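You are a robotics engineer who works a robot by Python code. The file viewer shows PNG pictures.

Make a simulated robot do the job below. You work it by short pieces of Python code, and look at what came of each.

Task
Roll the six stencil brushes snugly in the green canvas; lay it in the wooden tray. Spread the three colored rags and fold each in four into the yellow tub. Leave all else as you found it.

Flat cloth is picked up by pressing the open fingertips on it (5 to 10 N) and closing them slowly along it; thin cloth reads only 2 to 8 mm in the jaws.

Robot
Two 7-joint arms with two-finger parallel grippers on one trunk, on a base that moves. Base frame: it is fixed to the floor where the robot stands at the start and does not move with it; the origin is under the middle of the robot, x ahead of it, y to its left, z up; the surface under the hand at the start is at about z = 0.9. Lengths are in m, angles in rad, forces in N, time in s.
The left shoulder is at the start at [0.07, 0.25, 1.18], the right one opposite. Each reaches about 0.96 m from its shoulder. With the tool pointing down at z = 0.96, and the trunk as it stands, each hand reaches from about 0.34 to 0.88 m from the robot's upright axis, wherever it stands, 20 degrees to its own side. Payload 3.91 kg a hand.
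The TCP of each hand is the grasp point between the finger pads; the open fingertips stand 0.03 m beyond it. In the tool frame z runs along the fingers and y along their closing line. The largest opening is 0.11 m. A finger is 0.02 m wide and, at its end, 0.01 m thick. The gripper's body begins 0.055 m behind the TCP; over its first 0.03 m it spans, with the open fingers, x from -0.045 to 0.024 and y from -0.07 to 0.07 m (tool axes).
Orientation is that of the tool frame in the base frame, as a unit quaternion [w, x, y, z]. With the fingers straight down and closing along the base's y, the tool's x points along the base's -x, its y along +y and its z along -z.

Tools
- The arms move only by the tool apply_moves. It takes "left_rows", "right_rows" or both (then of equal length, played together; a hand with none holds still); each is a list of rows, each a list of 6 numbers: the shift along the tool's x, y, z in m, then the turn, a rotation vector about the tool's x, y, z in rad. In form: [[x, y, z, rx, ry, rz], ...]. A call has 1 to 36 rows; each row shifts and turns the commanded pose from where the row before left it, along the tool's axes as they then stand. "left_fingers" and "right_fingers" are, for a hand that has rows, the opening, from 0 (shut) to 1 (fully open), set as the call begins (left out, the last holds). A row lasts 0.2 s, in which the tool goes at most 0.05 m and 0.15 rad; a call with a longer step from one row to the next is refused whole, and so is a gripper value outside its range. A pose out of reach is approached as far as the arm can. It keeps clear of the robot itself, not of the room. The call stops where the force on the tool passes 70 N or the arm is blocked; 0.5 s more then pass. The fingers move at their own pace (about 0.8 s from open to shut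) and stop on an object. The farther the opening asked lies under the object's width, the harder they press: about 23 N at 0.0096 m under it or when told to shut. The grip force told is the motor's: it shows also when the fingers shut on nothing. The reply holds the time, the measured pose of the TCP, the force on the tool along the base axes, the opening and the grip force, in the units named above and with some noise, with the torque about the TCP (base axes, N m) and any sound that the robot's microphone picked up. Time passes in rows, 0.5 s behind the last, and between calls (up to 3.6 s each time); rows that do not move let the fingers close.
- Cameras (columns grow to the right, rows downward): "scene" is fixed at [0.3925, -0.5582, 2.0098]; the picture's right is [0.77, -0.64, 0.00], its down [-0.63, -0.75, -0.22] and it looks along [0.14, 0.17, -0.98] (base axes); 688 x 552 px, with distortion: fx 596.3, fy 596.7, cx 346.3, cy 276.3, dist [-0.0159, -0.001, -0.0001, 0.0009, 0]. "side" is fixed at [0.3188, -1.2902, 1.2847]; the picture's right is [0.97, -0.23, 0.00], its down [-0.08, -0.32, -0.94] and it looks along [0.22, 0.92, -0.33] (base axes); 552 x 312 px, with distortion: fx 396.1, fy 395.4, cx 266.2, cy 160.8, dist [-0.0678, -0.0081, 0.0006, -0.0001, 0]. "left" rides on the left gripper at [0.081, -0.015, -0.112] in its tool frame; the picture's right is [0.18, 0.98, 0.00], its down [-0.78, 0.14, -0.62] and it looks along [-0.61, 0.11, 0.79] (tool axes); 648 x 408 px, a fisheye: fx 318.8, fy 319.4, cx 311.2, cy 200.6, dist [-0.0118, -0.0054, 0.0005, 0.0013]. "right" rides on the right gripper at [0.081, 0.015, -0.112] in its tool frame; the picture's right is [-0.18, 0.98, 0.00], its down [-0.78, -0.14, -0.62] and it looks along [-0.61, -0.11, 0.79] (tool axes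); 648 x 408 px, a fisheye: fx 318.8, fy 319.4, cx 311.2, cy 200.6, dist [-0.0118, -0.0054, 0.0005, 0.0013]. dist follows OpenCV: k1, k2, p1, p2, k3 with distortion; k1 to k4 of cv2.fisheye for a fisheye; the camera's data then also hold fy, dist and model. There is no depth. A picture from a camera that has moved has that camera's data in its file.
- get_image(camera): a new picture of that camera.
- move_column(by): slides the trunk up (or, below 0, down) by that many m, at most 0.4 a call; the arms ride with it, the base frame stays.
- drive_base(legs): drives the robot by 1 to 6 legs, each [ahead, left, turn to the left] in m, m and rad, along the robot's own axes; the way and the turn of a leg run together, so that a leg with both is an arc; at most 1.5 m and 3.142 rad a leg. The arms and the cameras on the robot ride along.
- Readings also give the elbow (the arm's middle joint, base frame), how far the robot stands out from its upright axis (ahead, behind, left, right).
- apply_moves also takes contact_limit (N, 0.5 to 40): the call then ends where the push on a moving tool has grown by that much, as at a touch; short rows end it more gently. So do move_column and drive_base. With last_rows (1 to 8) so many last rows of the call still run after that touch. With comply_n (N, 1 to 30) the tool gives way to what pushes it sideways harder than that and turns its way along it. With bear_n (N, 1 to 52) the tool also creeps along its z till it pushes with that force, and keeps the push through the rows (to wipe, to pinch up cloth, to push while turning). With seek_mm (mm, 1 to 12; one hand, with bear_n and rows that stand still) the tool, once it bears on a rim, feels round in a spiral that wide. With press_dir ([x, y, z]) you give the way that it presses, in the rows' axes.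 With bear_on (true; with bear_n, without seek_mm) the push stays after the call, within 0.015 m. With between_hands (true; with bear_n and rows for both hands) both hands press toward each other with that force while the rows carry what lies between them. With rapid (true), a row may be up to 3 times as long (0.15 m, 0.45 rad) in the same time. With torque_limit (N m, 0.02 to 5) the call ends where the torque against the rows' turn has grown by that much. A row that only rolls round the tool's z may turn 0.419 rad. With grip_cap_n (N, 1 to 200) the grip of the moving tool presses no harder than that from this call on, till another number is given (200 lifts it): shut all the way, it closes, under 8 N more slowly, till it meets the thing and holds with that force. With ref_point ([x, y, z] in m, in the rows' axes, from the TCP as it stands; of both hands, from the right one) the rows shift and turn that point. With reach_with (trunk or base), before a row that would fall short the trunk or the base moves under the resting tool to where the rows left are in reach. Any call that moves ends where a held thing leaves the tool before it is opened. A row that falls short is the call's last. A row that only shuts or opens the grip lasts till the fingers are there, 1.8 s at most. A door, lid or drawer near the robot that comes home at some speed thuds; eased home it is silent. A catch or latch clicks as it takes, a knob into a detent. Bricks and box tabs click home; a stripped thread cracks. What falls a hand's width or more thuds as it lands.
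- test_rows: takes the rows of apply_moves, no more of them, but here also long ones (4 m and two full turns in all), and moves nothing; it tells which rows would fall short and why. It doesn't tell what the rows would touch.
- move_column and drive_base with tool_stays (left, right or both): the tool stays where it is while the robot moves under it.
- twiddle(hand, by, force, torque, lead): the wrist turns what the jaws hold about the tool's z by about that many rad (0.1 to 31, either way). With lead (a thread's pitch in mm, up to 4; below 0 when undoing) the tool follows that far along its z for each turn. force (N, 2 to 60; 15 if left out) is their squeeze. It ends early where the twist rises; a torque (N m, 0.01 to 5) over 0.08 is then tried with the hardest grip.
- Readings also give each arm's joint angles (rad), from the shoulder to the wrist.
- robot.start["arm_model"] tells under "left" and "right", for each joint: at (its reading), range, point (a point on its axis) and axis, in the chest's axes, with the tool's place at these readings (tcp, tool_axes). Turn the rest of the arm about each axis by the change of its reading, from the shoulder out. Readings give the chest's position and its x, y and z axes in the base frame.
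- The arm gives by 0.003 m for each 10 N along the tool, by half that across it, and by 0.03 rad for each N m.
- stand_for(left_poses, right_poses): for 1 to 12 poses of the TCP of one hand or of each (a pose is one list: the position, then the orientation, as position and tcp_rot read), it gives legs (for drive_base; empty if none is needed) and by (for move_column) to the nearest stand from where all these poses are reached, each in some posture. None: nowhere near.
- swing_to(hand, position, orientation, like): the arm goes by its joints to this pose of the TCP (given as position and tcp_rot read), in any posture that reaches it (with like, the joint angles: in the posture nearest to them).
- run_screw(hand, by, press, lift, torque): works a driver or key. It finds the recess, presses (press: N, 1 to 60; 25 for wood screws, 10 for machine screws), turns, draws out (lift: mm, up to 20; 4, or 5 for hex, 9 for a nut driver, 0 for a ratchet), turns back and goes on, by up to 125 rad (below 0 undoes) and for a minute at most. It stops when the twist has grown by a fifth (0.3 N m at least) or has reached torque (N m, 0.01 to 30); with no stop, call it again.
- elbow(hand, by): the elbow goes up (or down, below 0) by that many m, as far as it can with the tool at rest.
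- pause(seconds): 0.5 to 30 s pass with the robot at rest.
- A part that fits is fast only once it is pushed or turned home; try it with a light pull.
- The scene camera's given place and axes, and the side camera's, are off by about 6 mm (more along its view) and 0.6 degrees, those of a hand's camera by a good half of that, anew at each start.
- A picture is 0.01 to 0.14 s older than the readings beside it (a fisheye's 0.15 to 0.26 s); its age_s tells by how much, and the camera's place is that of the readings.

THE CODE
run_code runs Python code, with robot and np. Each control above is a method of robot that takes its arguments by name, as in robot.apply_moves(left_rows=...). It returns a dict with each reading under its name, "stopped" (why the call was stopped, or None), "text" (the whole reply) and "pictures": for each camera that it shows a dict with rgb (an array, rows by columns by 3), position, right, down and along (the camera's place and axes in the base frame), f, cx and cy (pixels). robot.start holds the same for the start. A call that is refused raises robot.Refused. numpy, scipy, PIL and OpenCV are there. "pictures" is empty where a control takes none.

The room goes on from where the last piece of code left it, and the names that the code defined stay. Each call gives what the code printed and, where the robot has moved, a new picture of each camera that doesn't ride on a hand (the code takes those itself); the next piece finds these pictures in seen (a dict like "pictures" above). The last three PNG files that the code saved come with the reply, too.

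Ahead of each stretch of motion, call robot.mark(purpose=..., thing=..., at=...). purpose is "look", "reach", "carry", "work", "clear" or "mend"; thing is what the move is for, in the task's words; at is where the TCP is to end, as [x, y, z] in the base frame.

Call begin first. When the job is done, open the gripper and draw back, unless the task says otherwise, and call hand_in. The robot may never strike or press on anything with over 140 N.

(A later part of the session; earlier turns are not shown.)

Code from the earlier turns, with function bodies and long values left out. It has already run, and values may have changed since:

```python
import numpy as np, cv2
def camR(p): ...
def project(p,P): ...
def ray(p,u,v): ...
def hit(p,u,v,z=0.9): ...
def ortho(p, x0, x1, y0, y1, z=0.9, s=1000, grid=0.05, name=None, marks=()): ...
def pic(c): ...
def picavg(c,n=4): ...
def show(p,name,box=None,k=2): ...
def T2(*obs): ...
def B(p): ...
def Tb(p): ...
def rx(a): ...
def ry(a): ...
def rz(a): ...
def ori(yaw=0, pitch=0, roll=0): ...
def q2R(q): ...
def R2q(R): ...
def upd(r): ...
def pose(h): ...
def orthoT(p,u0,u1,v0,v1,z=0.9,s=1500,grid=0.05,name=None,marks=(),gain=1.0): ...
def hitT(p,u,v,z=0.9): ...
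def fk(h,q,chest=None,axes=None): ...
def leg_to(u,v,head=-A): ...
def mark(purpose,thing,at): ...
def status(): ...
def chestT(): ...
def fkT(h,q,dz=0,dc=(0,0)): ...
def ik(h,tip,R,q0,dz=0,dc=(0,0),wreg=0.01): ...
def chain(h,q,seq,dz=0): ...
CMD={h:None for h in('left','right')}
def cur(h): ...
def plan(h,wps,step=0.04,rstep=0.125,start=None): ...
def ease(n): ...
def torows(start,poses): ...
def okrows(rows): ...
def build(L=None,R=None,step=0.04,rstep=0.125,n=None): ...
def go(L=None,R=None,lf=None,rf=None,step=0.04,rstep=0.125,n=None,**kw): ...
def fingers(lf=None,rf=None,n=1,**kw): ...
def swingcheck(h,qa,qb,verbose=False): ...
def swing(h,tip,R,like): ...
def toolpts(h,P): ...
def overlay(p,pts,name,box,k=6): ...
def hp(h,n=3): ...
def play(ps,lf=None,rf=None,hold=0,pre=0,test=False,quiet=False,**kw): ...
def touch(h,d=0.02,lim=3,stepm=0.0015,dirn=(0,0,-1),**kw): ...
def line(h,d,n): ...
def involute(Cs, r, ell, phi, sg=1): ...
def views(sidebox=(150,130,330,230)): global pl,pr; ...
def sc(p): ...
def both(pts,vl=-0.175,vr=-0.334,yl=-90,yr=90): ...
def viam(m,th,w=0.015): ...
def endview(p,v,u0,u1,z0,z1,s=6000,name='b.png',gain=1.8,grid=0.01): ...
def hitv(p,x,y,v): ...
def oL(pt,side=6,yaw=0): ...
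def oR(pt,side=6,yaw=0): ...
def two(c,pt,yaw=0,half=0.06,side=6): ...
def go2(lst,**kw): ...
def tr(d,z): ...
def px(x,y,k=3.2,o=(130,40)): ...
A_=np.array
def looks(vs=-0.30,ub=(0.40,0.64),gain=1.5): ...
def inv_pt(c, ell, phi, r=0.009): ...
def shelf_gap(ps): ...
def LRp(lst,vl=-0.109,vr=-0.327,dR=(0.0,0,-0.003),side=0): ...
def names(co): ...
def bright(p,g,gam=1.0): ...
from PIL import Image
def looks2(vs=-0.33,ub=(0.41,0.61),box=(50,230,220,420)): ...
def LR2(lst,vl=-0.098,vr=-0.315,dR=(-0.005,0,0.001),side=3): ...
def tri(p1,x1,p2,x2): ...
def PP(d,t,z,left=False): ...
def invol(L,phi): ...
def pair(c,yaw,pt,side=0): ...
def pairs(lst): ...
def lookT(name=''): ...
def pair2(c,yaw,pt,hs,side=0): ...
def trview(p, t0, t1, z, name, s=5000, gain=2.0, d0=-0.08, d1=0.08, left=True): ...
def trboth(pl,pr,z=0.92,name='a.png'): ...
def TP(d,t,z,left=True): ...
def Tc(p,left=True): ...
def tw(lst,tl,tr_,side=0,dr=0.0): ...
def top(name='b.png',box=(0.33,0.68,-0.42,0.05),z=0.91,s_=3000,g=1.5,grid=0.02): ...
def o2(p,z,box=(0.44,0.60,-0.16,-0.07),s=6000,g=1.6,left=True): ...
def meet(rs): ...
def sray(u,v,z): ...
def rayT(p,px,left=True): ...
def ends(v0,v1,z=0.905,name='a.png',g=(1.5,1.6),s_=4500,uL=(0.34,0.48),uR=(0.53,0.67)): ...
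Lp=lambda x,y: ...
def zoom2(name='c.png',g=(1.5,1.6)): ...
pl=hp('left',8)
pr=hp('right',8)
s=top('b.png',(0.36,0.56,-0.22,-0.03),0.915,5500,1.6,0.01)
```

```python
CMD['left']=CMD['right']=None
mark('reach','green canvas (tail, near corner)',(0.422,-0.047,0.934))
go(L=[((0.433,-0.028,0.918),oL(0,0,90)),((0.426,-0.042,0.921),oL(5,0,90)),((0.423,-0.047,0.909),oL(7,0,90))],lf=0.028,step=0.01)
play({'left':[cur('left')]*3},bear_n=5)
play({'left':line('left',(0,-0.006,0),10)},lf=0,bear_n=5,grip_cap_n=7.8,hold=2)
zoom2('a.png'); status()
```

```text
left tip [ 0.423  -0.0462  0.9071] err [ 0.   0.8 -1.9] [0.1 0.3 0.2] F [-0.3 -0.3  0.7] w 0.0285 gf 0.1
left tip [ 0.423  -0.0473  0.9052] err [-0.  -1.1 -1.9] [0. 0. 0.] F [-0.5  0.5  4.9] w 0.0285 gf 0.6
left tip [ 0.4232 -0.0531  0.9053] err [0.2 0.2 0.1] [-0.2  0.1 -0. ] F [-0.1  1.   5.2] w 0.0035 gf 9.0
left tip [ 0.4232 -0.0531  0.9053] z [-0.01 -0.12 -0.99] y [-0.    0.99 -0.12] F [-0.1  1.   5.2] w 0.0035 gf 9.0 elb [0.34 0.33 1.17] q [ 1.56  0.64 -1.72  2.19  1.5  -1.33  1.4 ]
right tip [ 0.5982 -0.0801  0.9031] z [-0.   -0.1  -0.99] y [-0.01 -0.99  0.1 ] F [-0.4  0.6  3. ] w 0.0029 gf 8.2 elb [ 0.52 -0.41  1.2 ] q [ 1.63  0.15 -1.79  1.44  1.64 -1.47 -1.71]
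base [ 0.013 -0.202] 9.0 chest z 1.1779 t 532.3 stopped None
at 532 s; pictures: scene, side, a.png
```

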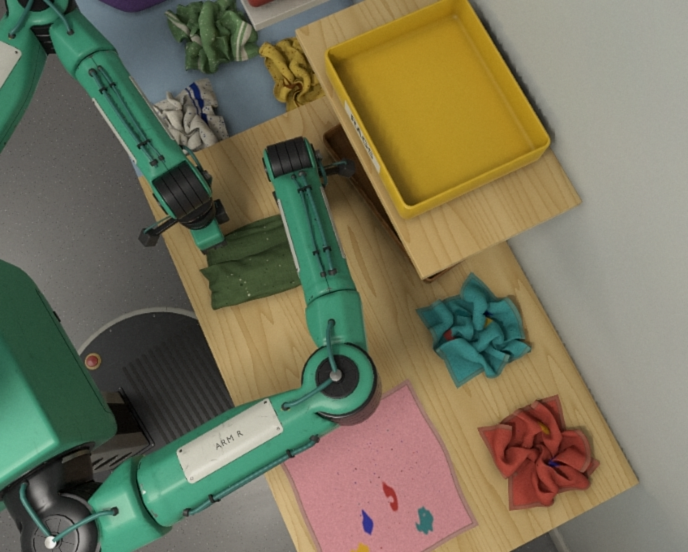

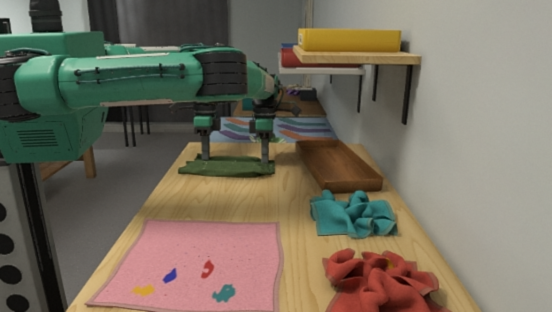

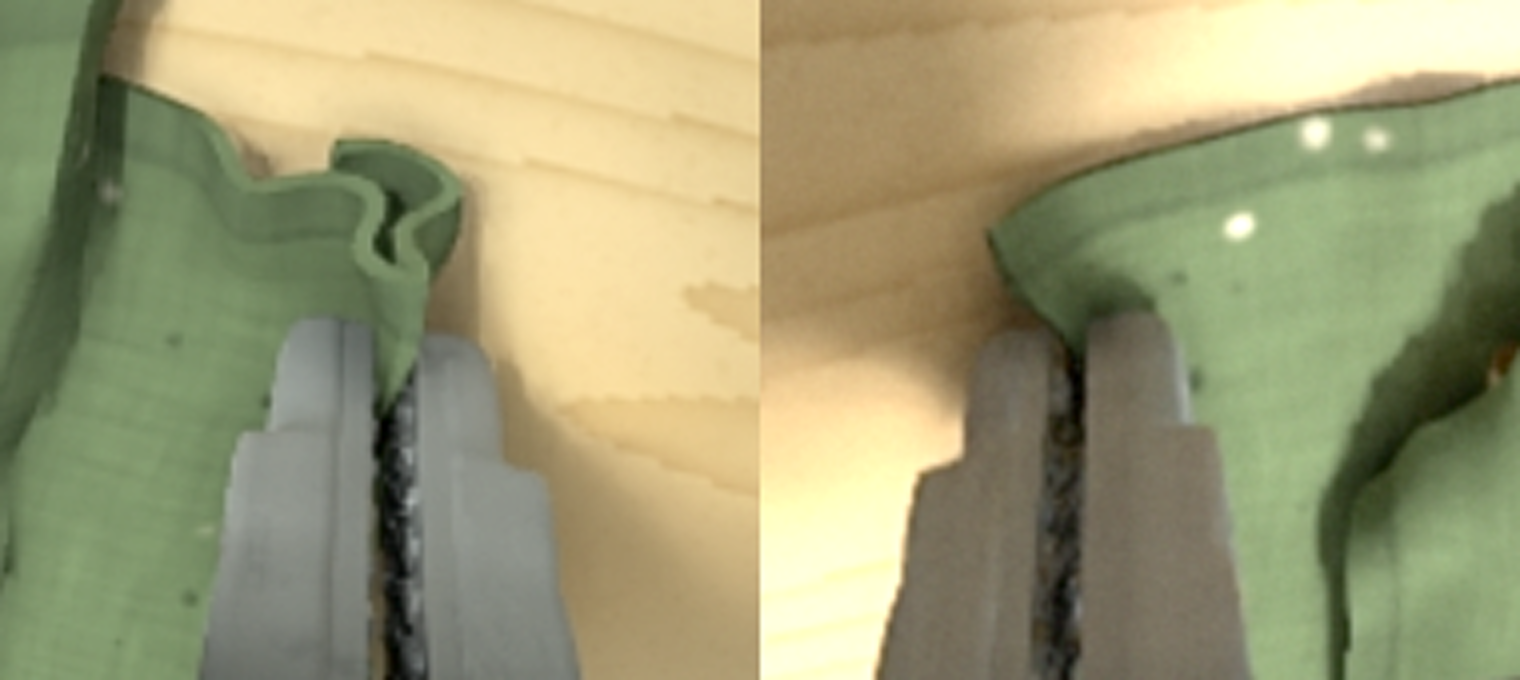

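```python
CMD['left']=CMD['right']=None
def tailw(lst,uL=0.423,uR=0.599,dv=0.010,dz=0.005):
    return dict(L=[((uL,v+dv,z),oL(pt,sd_*0.85,90)) for v,z,pt,sd_ in lst],R=[((uR,v-dv,z-0.003-dz*min(1,(z-0.9)/0.05)),oR(pt,-sd_,90)) for v,z,pt,sd_ in lst])
def camgap(ps):
    out=[]
    for p,R in ps:
        c=p+R@A_([0.081,0.015,-0.142]); du=max(0.685-c[0],0); dz=max(1.207-c[2],c[2]-1.224,0); out.append(np.hypot(du,dz))
    return np.round(out,3)
kw=tailw([(-0.073,0.925,10,0),(-0.09,0.948,14,2),(-0.116,0.965,18,4),(-0.135,0.983,22,6),(-0.152,1.0,25,8)])
print(shelf_gap(kw['R']),camgap(kw['R']))
mark('work','green canvas (lift the tail, heap the brushes)',(0.423,-0.13,1.027))
go(**kw,lf=0,rf=0,grip_cap_n=15,step=0.009)
def views(vb=(-0.30,-0.04),z=0.92):
    global pl,pr,s
    pl=hp('left',6);pr=hp('right',6)
    Image.fromarray(cv2.resize(np.hstack([bright(pl,1.5,0.75)['rgb'][0:240,140:420],bright(pr,1.6,0.75)['rgb'][0:240,220:500]]),None,fx=2.7,fy=2.7,interpolation=cv2.INTER_CUBIC)).save('a.png')
    s=top('b.png',(0.35,0.66,*vb),z)
    sd=picavg('side',8); show(bright(sd,1.5,0.8),'c.png',(160,100,300,200),9)
views()
```

```text
[0.111 0.108 0.109 0.113 0.118] [0.145 0.123 0.106 0.09  0.075]
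left tip [ 0.4228 -0.1428  0.9979] err [-0.2 -0.8 -2.1] [0.3 0.1 0.2] F [-0.1 -0.   0.1] w 0.0029 gf 12.0
right tip [ 0.6001 -0.1622  0.9912] err [ 1.1 -0.2 -0.8] [0.1 0.2 0.1] F [-0.3  0.5  0. ] w 0.0024 gf 12.7
at 536 s; pictures: scene, side, a.png, b.png, c.png
```

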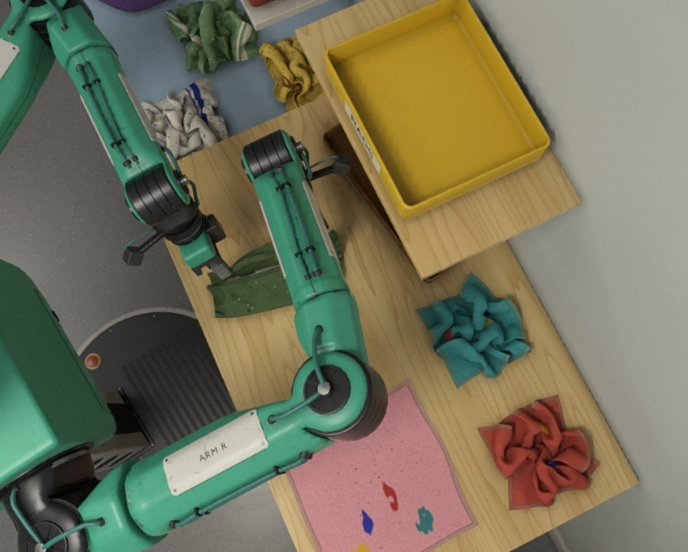

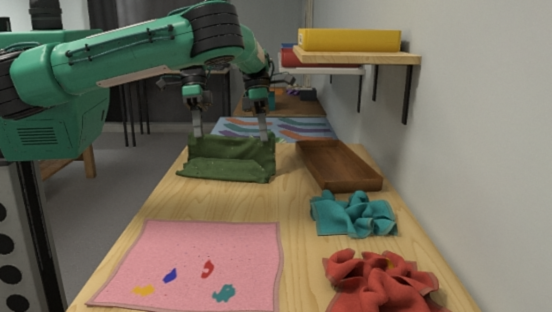

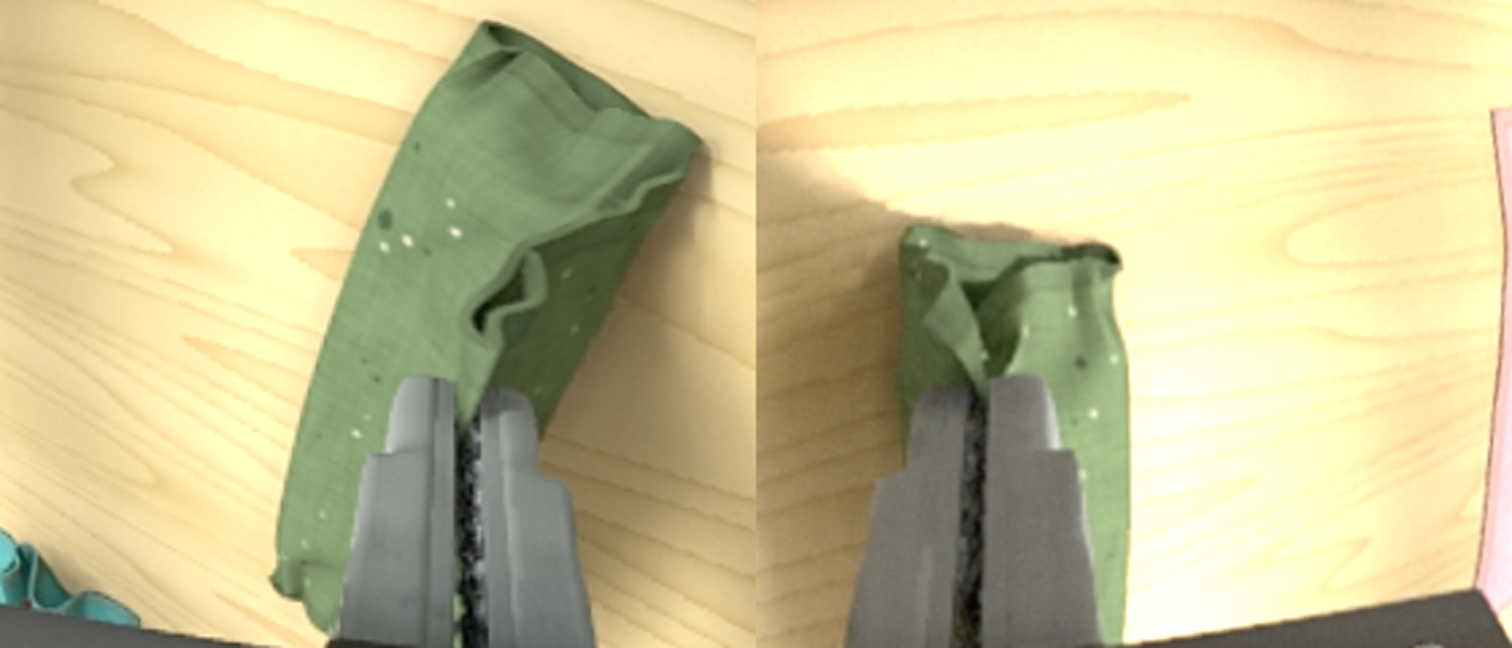

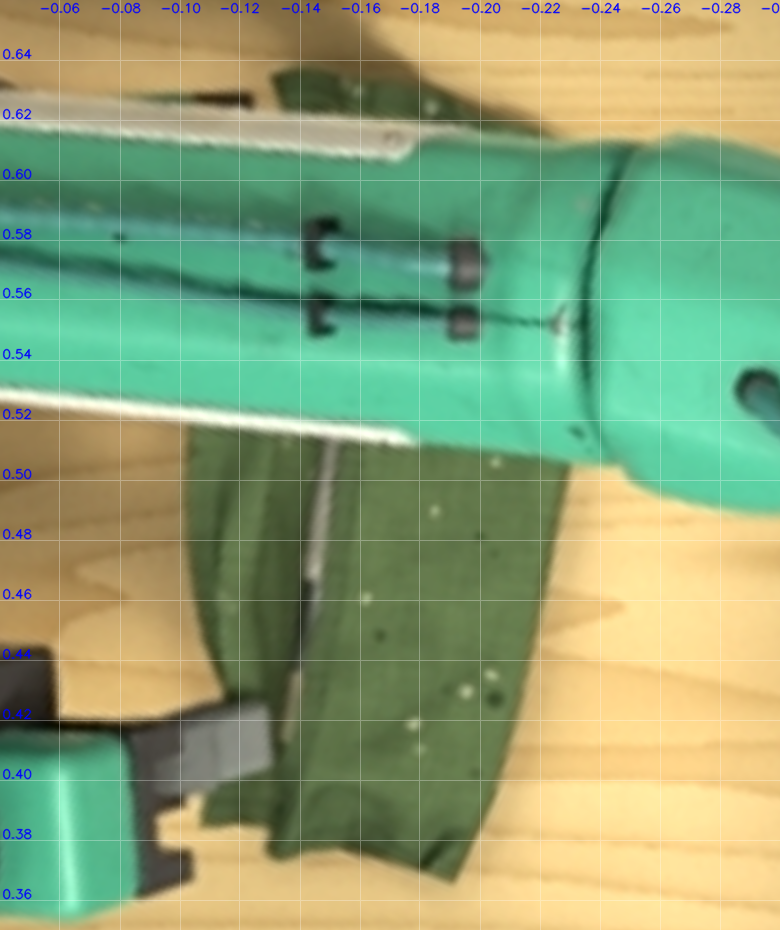

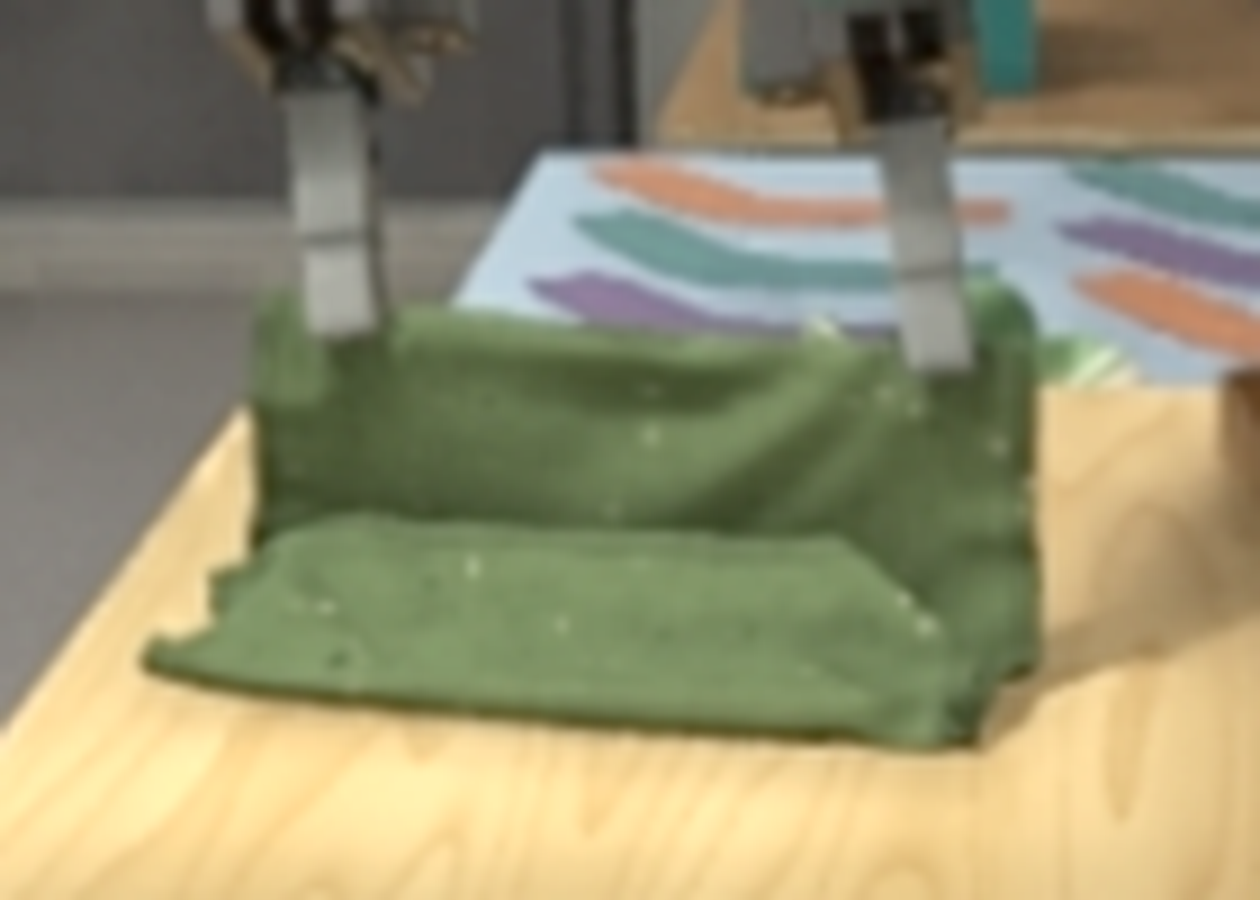

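```python
show(bright(pl,1.5,0.8),'a.png',(220,0,420,240),5)
show(bright(pr,1.6,0.8),'c.png',(250,60,400,240),6)
s=top('b.png',(0.36,0.53,-0.25,-0.09),0.92,6000,1.6,0.01)
```

```text
at 536 s; pictures: a.png, c.png, b.png
```

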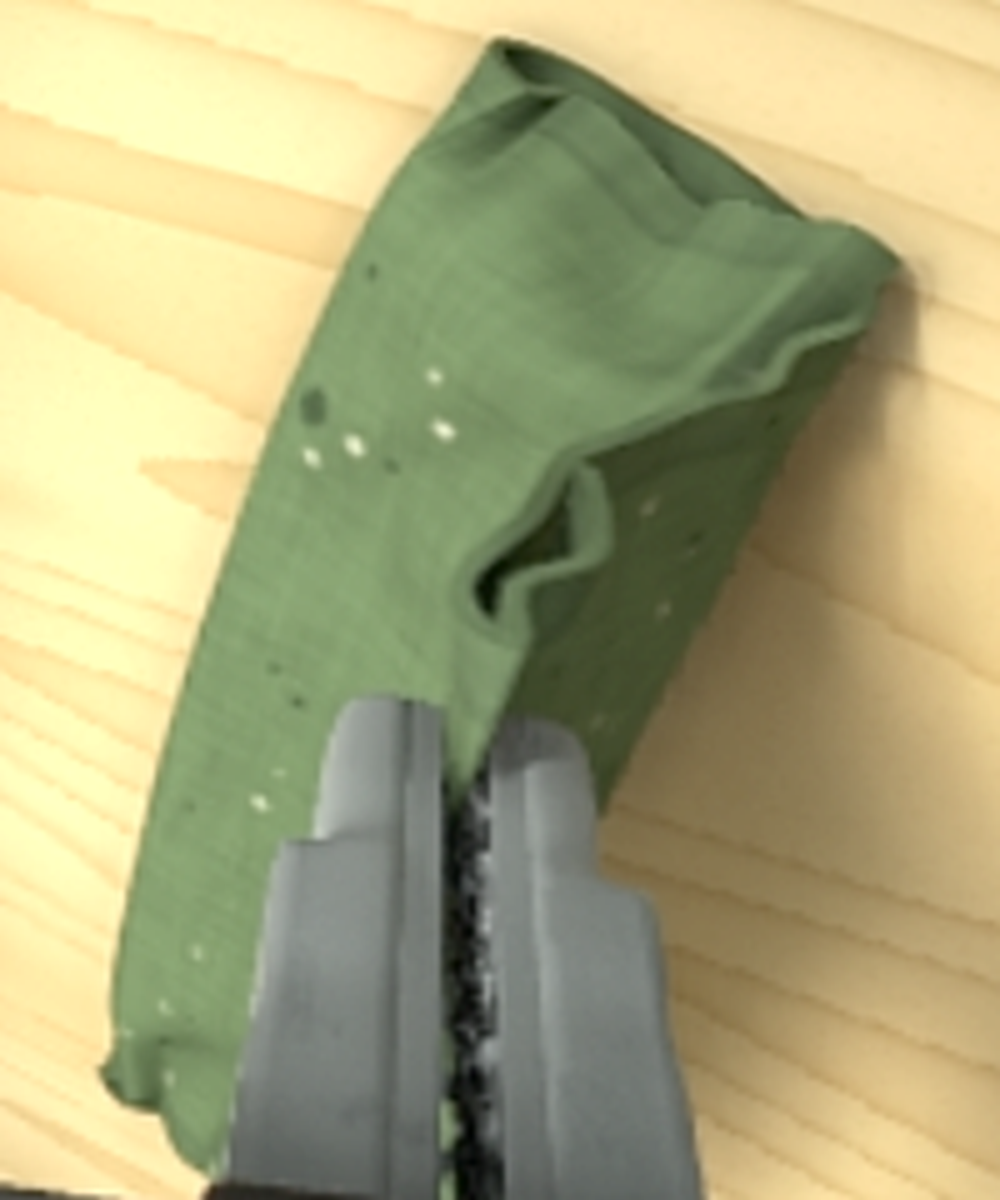

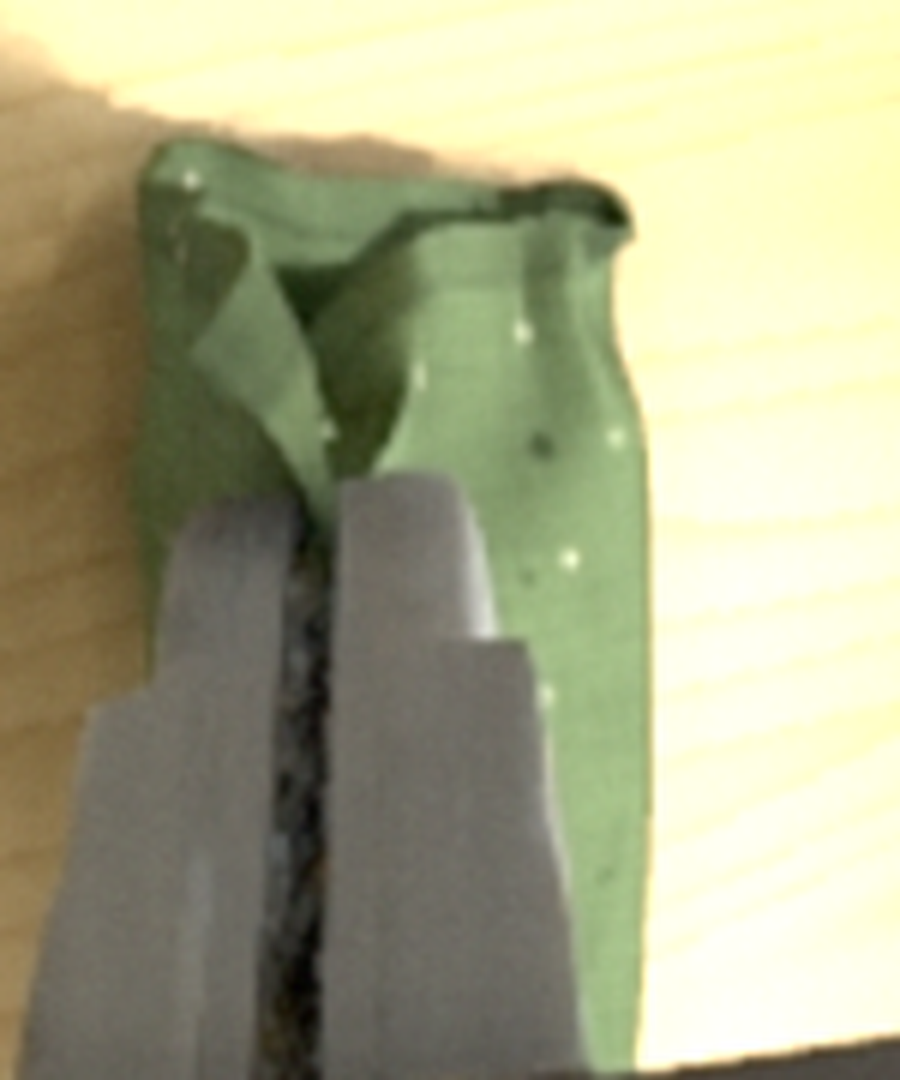

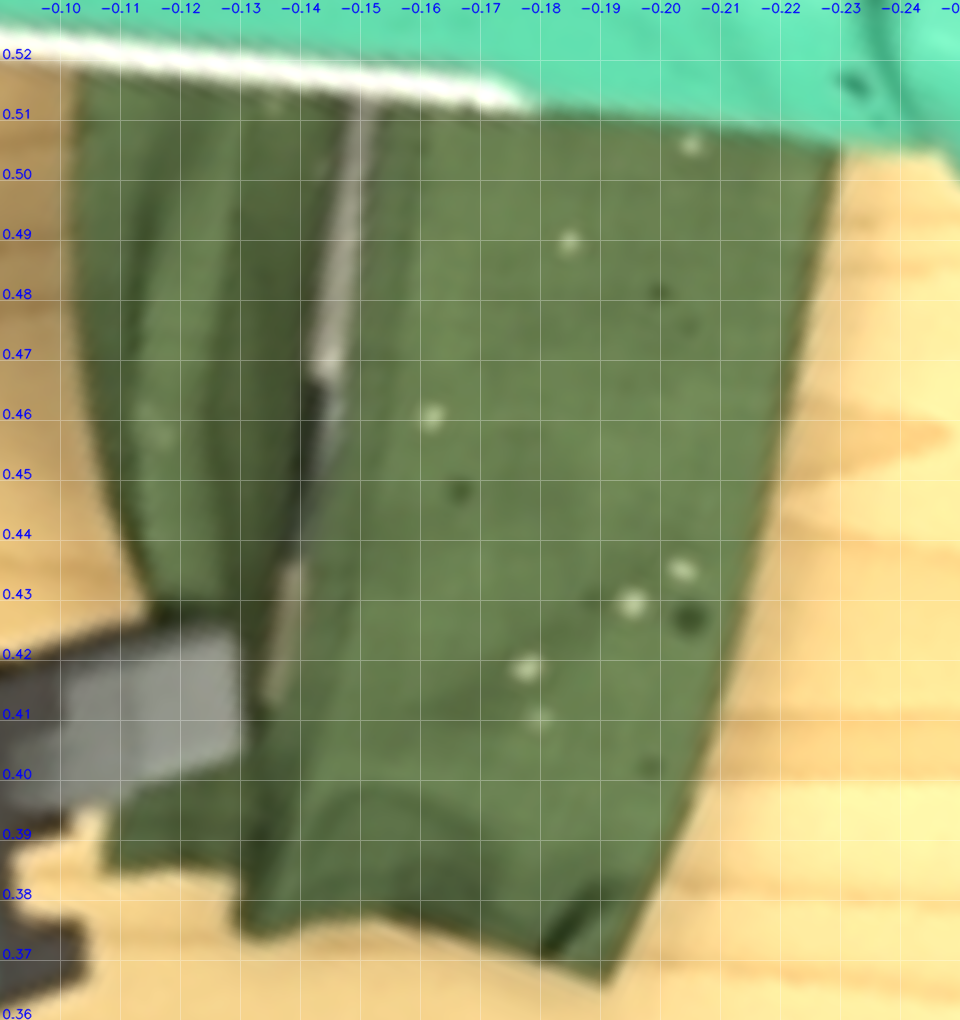

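```python
Lp=lambda x,y: rayT(pl,(220+x/5-.5,y/5-.5))
for nm,(su,sv),lp in [('w427',(0.4188,-0.1778),(443,430)),('w418',(0.4103,-0.180),(434,377)),('dk437',(0.430,-0.1885),(392,466)),('w440',(0.4295,-0.1955),(354,445)),('w442',(0.435,-0.2037),(312,456)),('dark',(0.4267,-0.205),(314,407)),('dk402',(0.4022,-0.1983),(371,270)),('dk481',(0.4813,-0.200),(297,701)),('dk475',(0.4755,-0.205),(274,668)),('D2',(0.5058,-0.2052),(260,802)),('foldend',(0.366,-0.191),(493,42))]:
    X,e=meet([Lp(*lp),sray(su,sv,0.92)]);print(nm,X.round(4),e, 's=%.4f'%(X[1]+0.16*(X[0]-0.5)))
# side camera: height of the flap's edge
sd=picavg('side',10); endview(sd,-0.16,0.36,0.66,0.89,1.01,4500,'c.png',1.5)
```

```text
w427 [ 0.419  -0.1797  0.9264] [0.0005, 0.0005] s=-0.1927
w418 [ 0.4108 -0.1821  0.9278] [0.0003, 0.0003] s=-0.1964
dk437 [ 0.4299 -0.1889  0.9211] [0.0002, 0.0002] s=-0.2001
w440 [ 0.4292 -0.1959  0.9205] [0.0004, 0.0004] s=-0.2072
w442 [ 0.4346 -0.2037  0.9185] [0.0004, 0.0004] s=-0.2141
dark [ 0.4263 -0.2048  0.9183] [0.0003, 0.0003] s=-0.2166
dk402 [ 0.4015 -0.1985  0.9192] [0.0007, 0.0007] s=-0.2143
dk481 [ 0.4808 -0.2     0.9179] [0.0006, 0.0006] s=-0.2030
dk475 [ 0.4753 -0.2049  0.9188] [0.0003, 0.0003] s=-0.2089
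D2 [ 0.5056 -0.2049  0.9174] [0.0004, 0.0004] s=-0.2040
foldend [ 0.3645 -0.1896  0.9128] [0.0006, 0.0006] s=-0.2112
at 536 s; pictures: c.png
```

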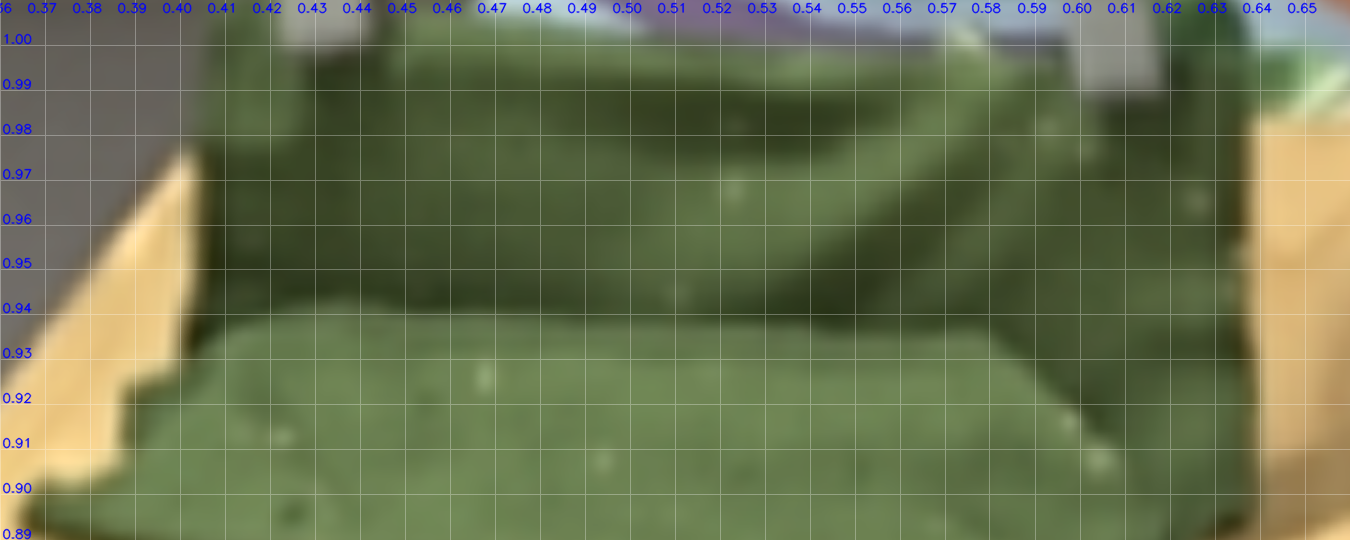

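```python
kw=tailw([(-0.176,1.022,30,11),(-0.20,1.045,36,13)],dv=0.010,dz=0.008)
print(shelf_gap(kw['R']),camgap(kw['R']))
mark('work','green canvas (move the brushes toward the inner edge)',(0.42,-0.172,1.07))
r=go(**kw,step=0.008,test=True)
if 'every row' in r['text']:
    go(**kw,step=0.008)
    views((-0.34,-0.08))
```

```text
[0.128 0.135] [0.064 0.054]
every row is in reach
left tip [ 0.4233 -0.19    1.0458] err [ 0.3 -0.   0.8] [ 0.1 -0.3 -0.1] F [-0.2  0.1  0.3] w 0.0029 gf 12.3
right tip [ 0.5991 -0.2104  1.0339] err [ 0.1 -0.4 -0.1] [ 0.2 -0.1 -0.1] F [-0.   0.1 -0.6] w 0.0024 gf 12.3
at 539 s; pictures: scene, side, a.png, b.png, c.png
```

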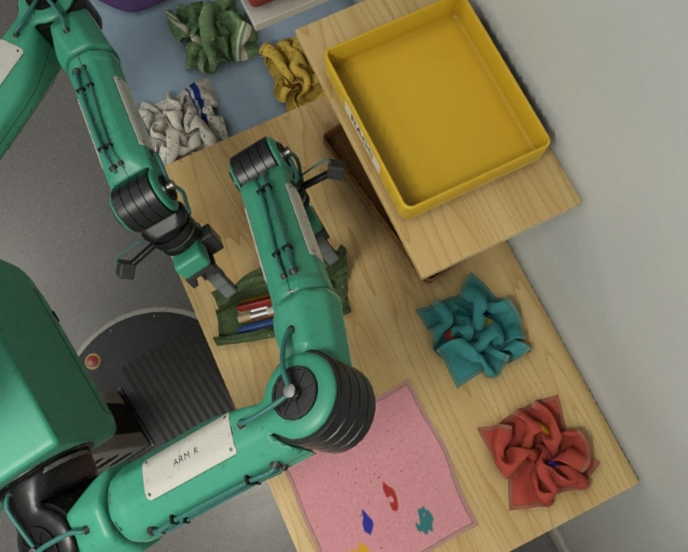

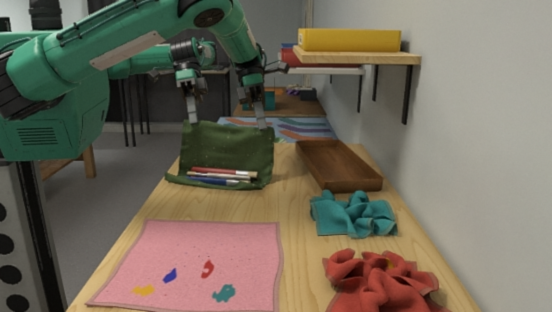

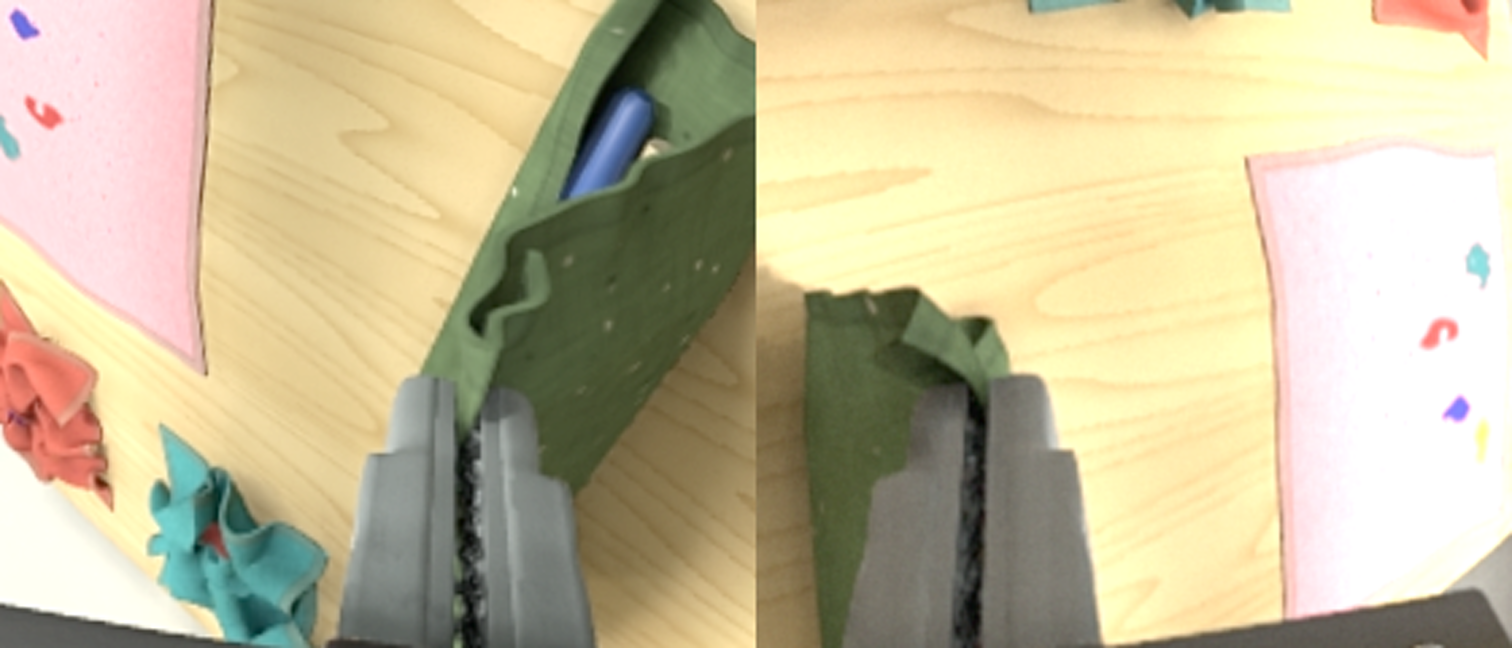

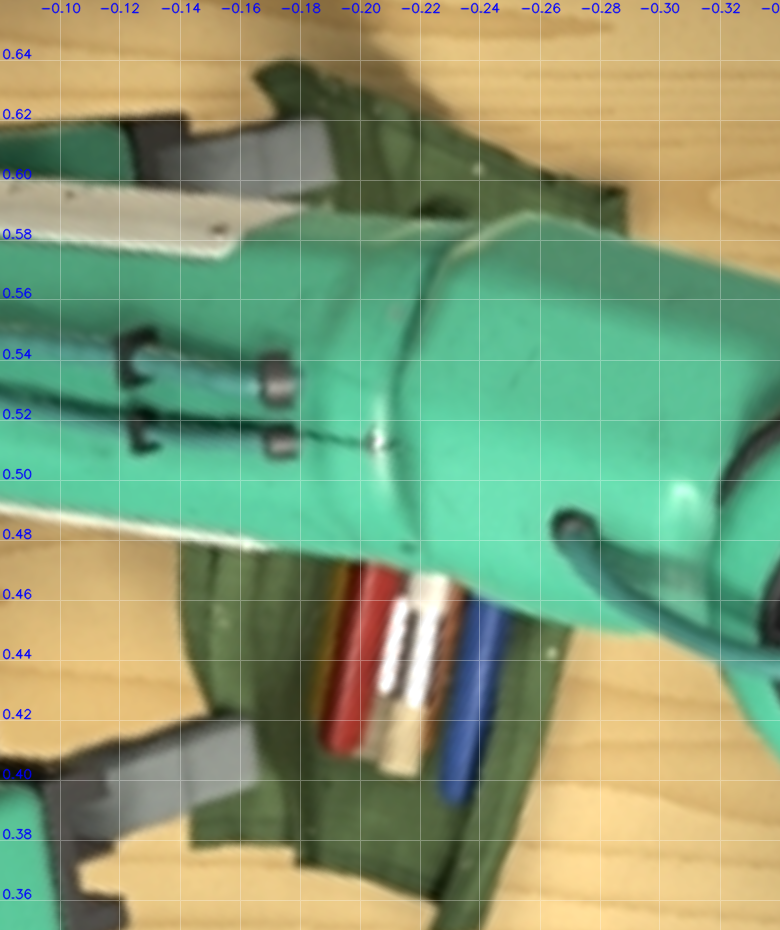

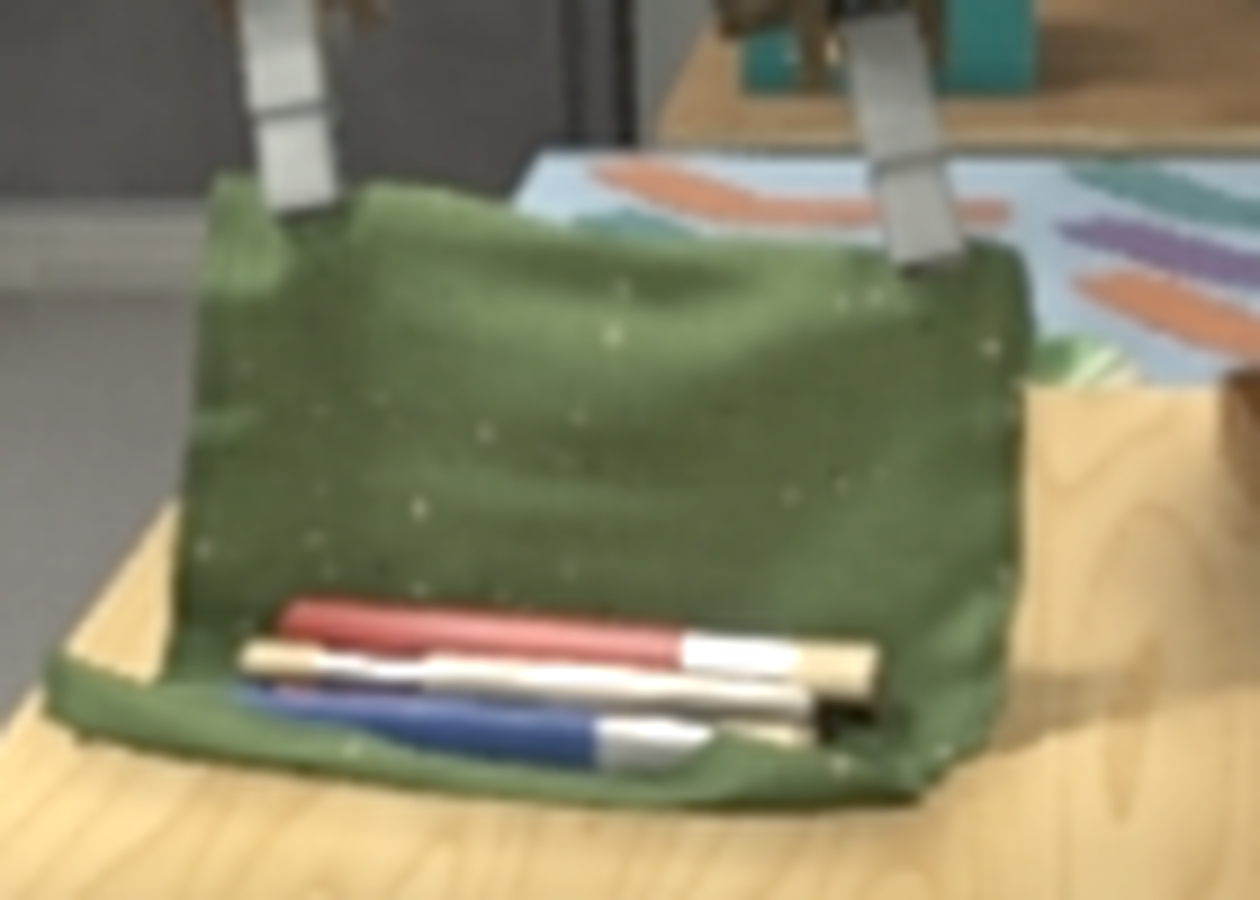

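```python
status()
```

```text
left tip [ 0.4233 -0.19    1.0458] z [ 0.19 -0.58 -0.79] y [ 0.    0.81 -0.59] F [-0.2  0.1  0.3] w 0.0029 gf 12.3 elb [0.36 0.3  1.19] q [ 1.57  0.56 -1.44  2.29  1.42 -1.05  1.7 ]
right tip [ 0.5991 -0.2104  1.0339] z [ 0.23 -0.57 -0.79] y [-0.   -0.81  0.59] F [-0.   0.1 -0.6] w 0.0024 gf 12.3 elb [ 0.49 -0.43  1.34] q [ 2.01  0.16 -2.04  1.66  1.7  -1.77 -1.72]
base [ 0.013 -0.202] 9.0 chest z 1.1826 t 538.3 stopped None
at 539 s; pictures: none, as the robot has not moved
```

```python
views((-0.36,-0.08),0.915)
```

```text
at 539 s; pictures: a.png, b.png, c.png
```

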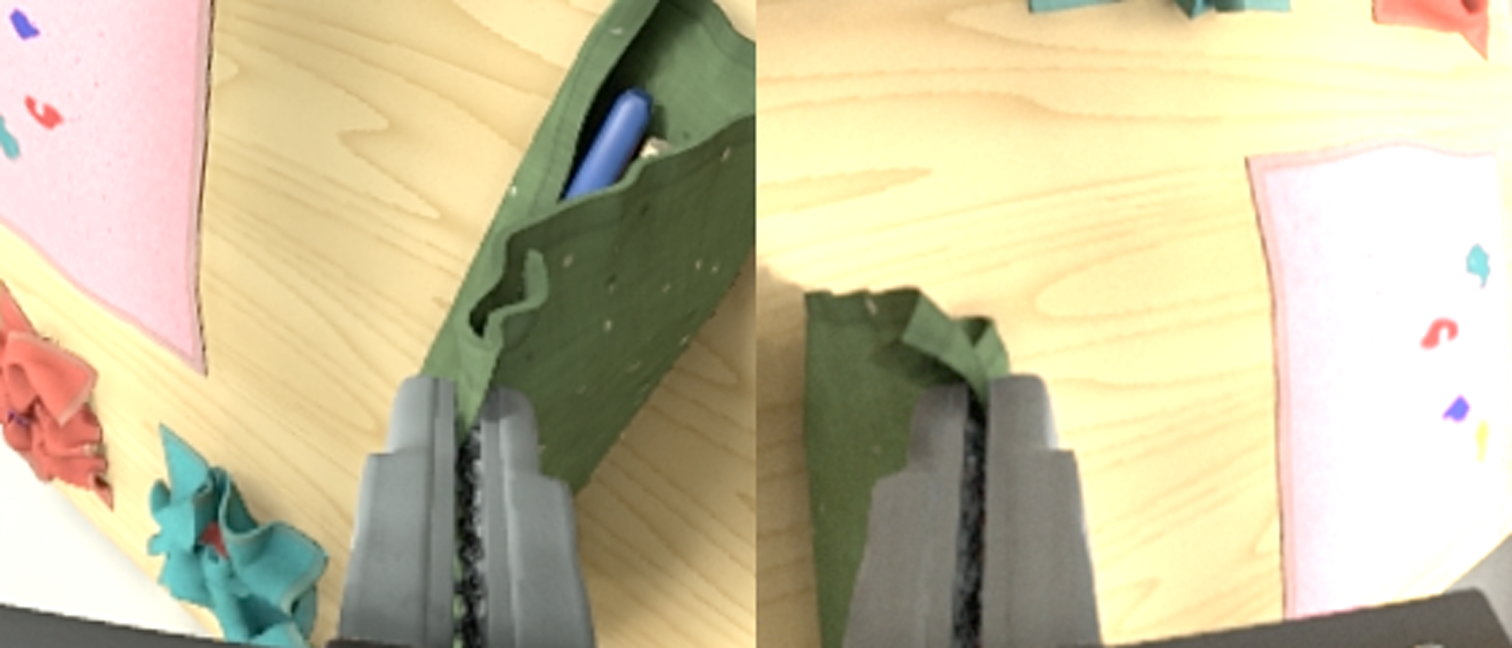

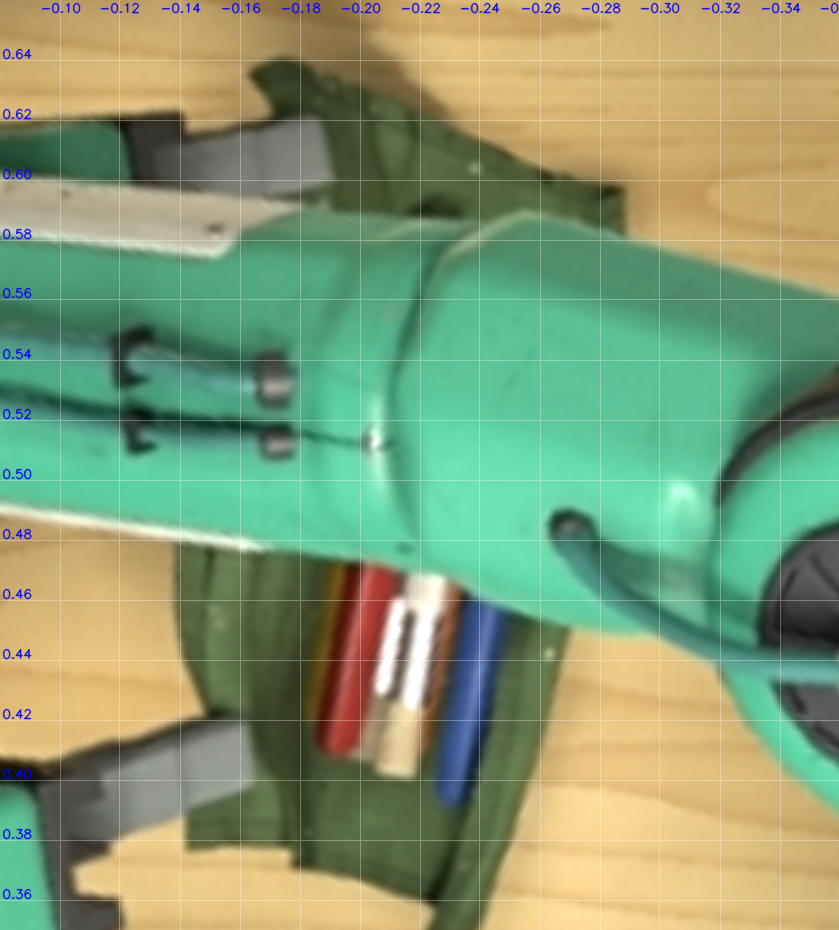

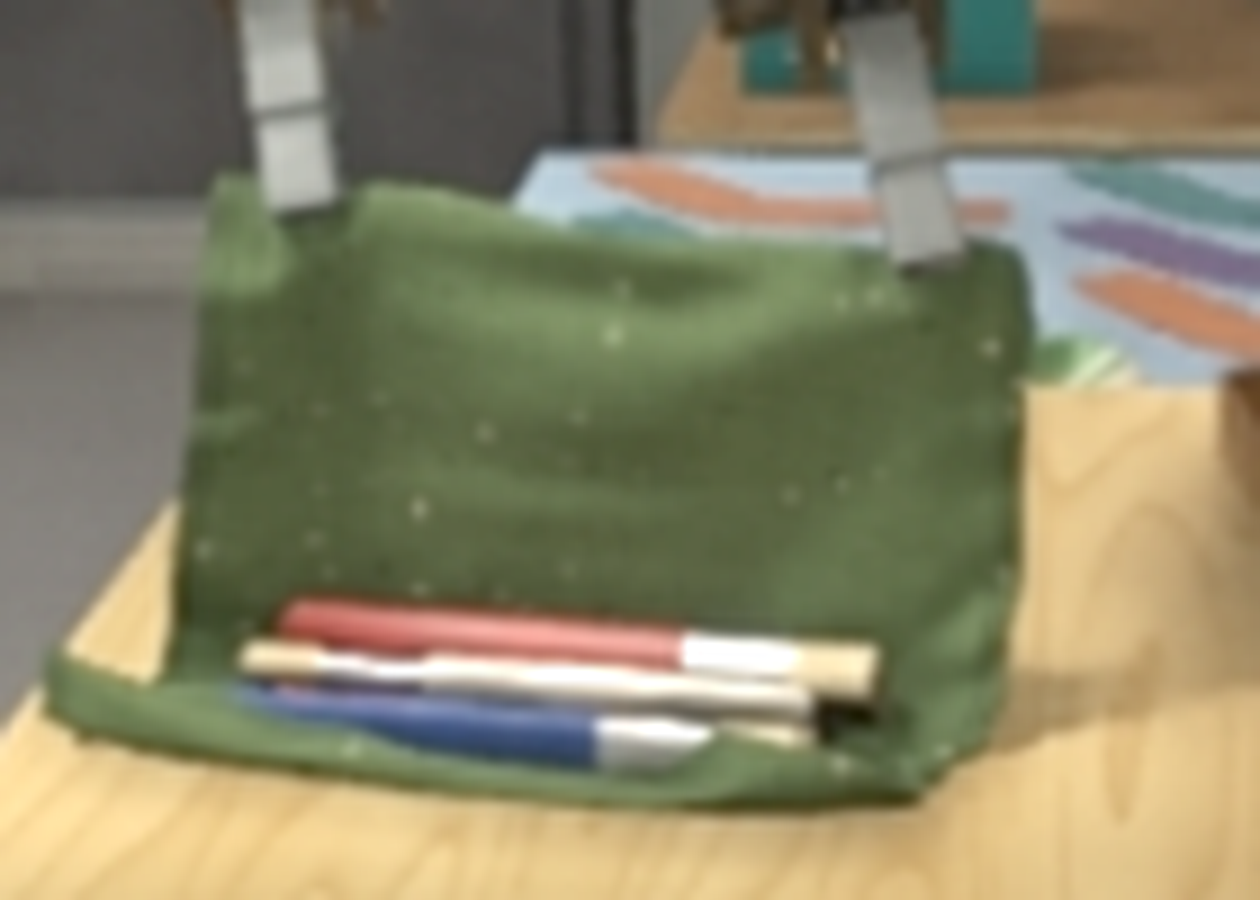

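```python
pl,pr=ends(-0.33,-0.13,0.915,'a.png',s_=3800,uL=(0.32,0.52),uR=(0.47,0.67))
s=picavg('scene',16); orthoT(sc(s),0.33,0.49,-0.30,-0.14,0.92,6000,0.01,'b.png',gain=1.5)
sd=picavg('side',12); endview(sd,-0.23,0.33,0.66,0.89,1.06,s=4200,name='c.png',gain=1.6)
```

```text
at 539 s; pictures: a.png, b.png, c.png
```

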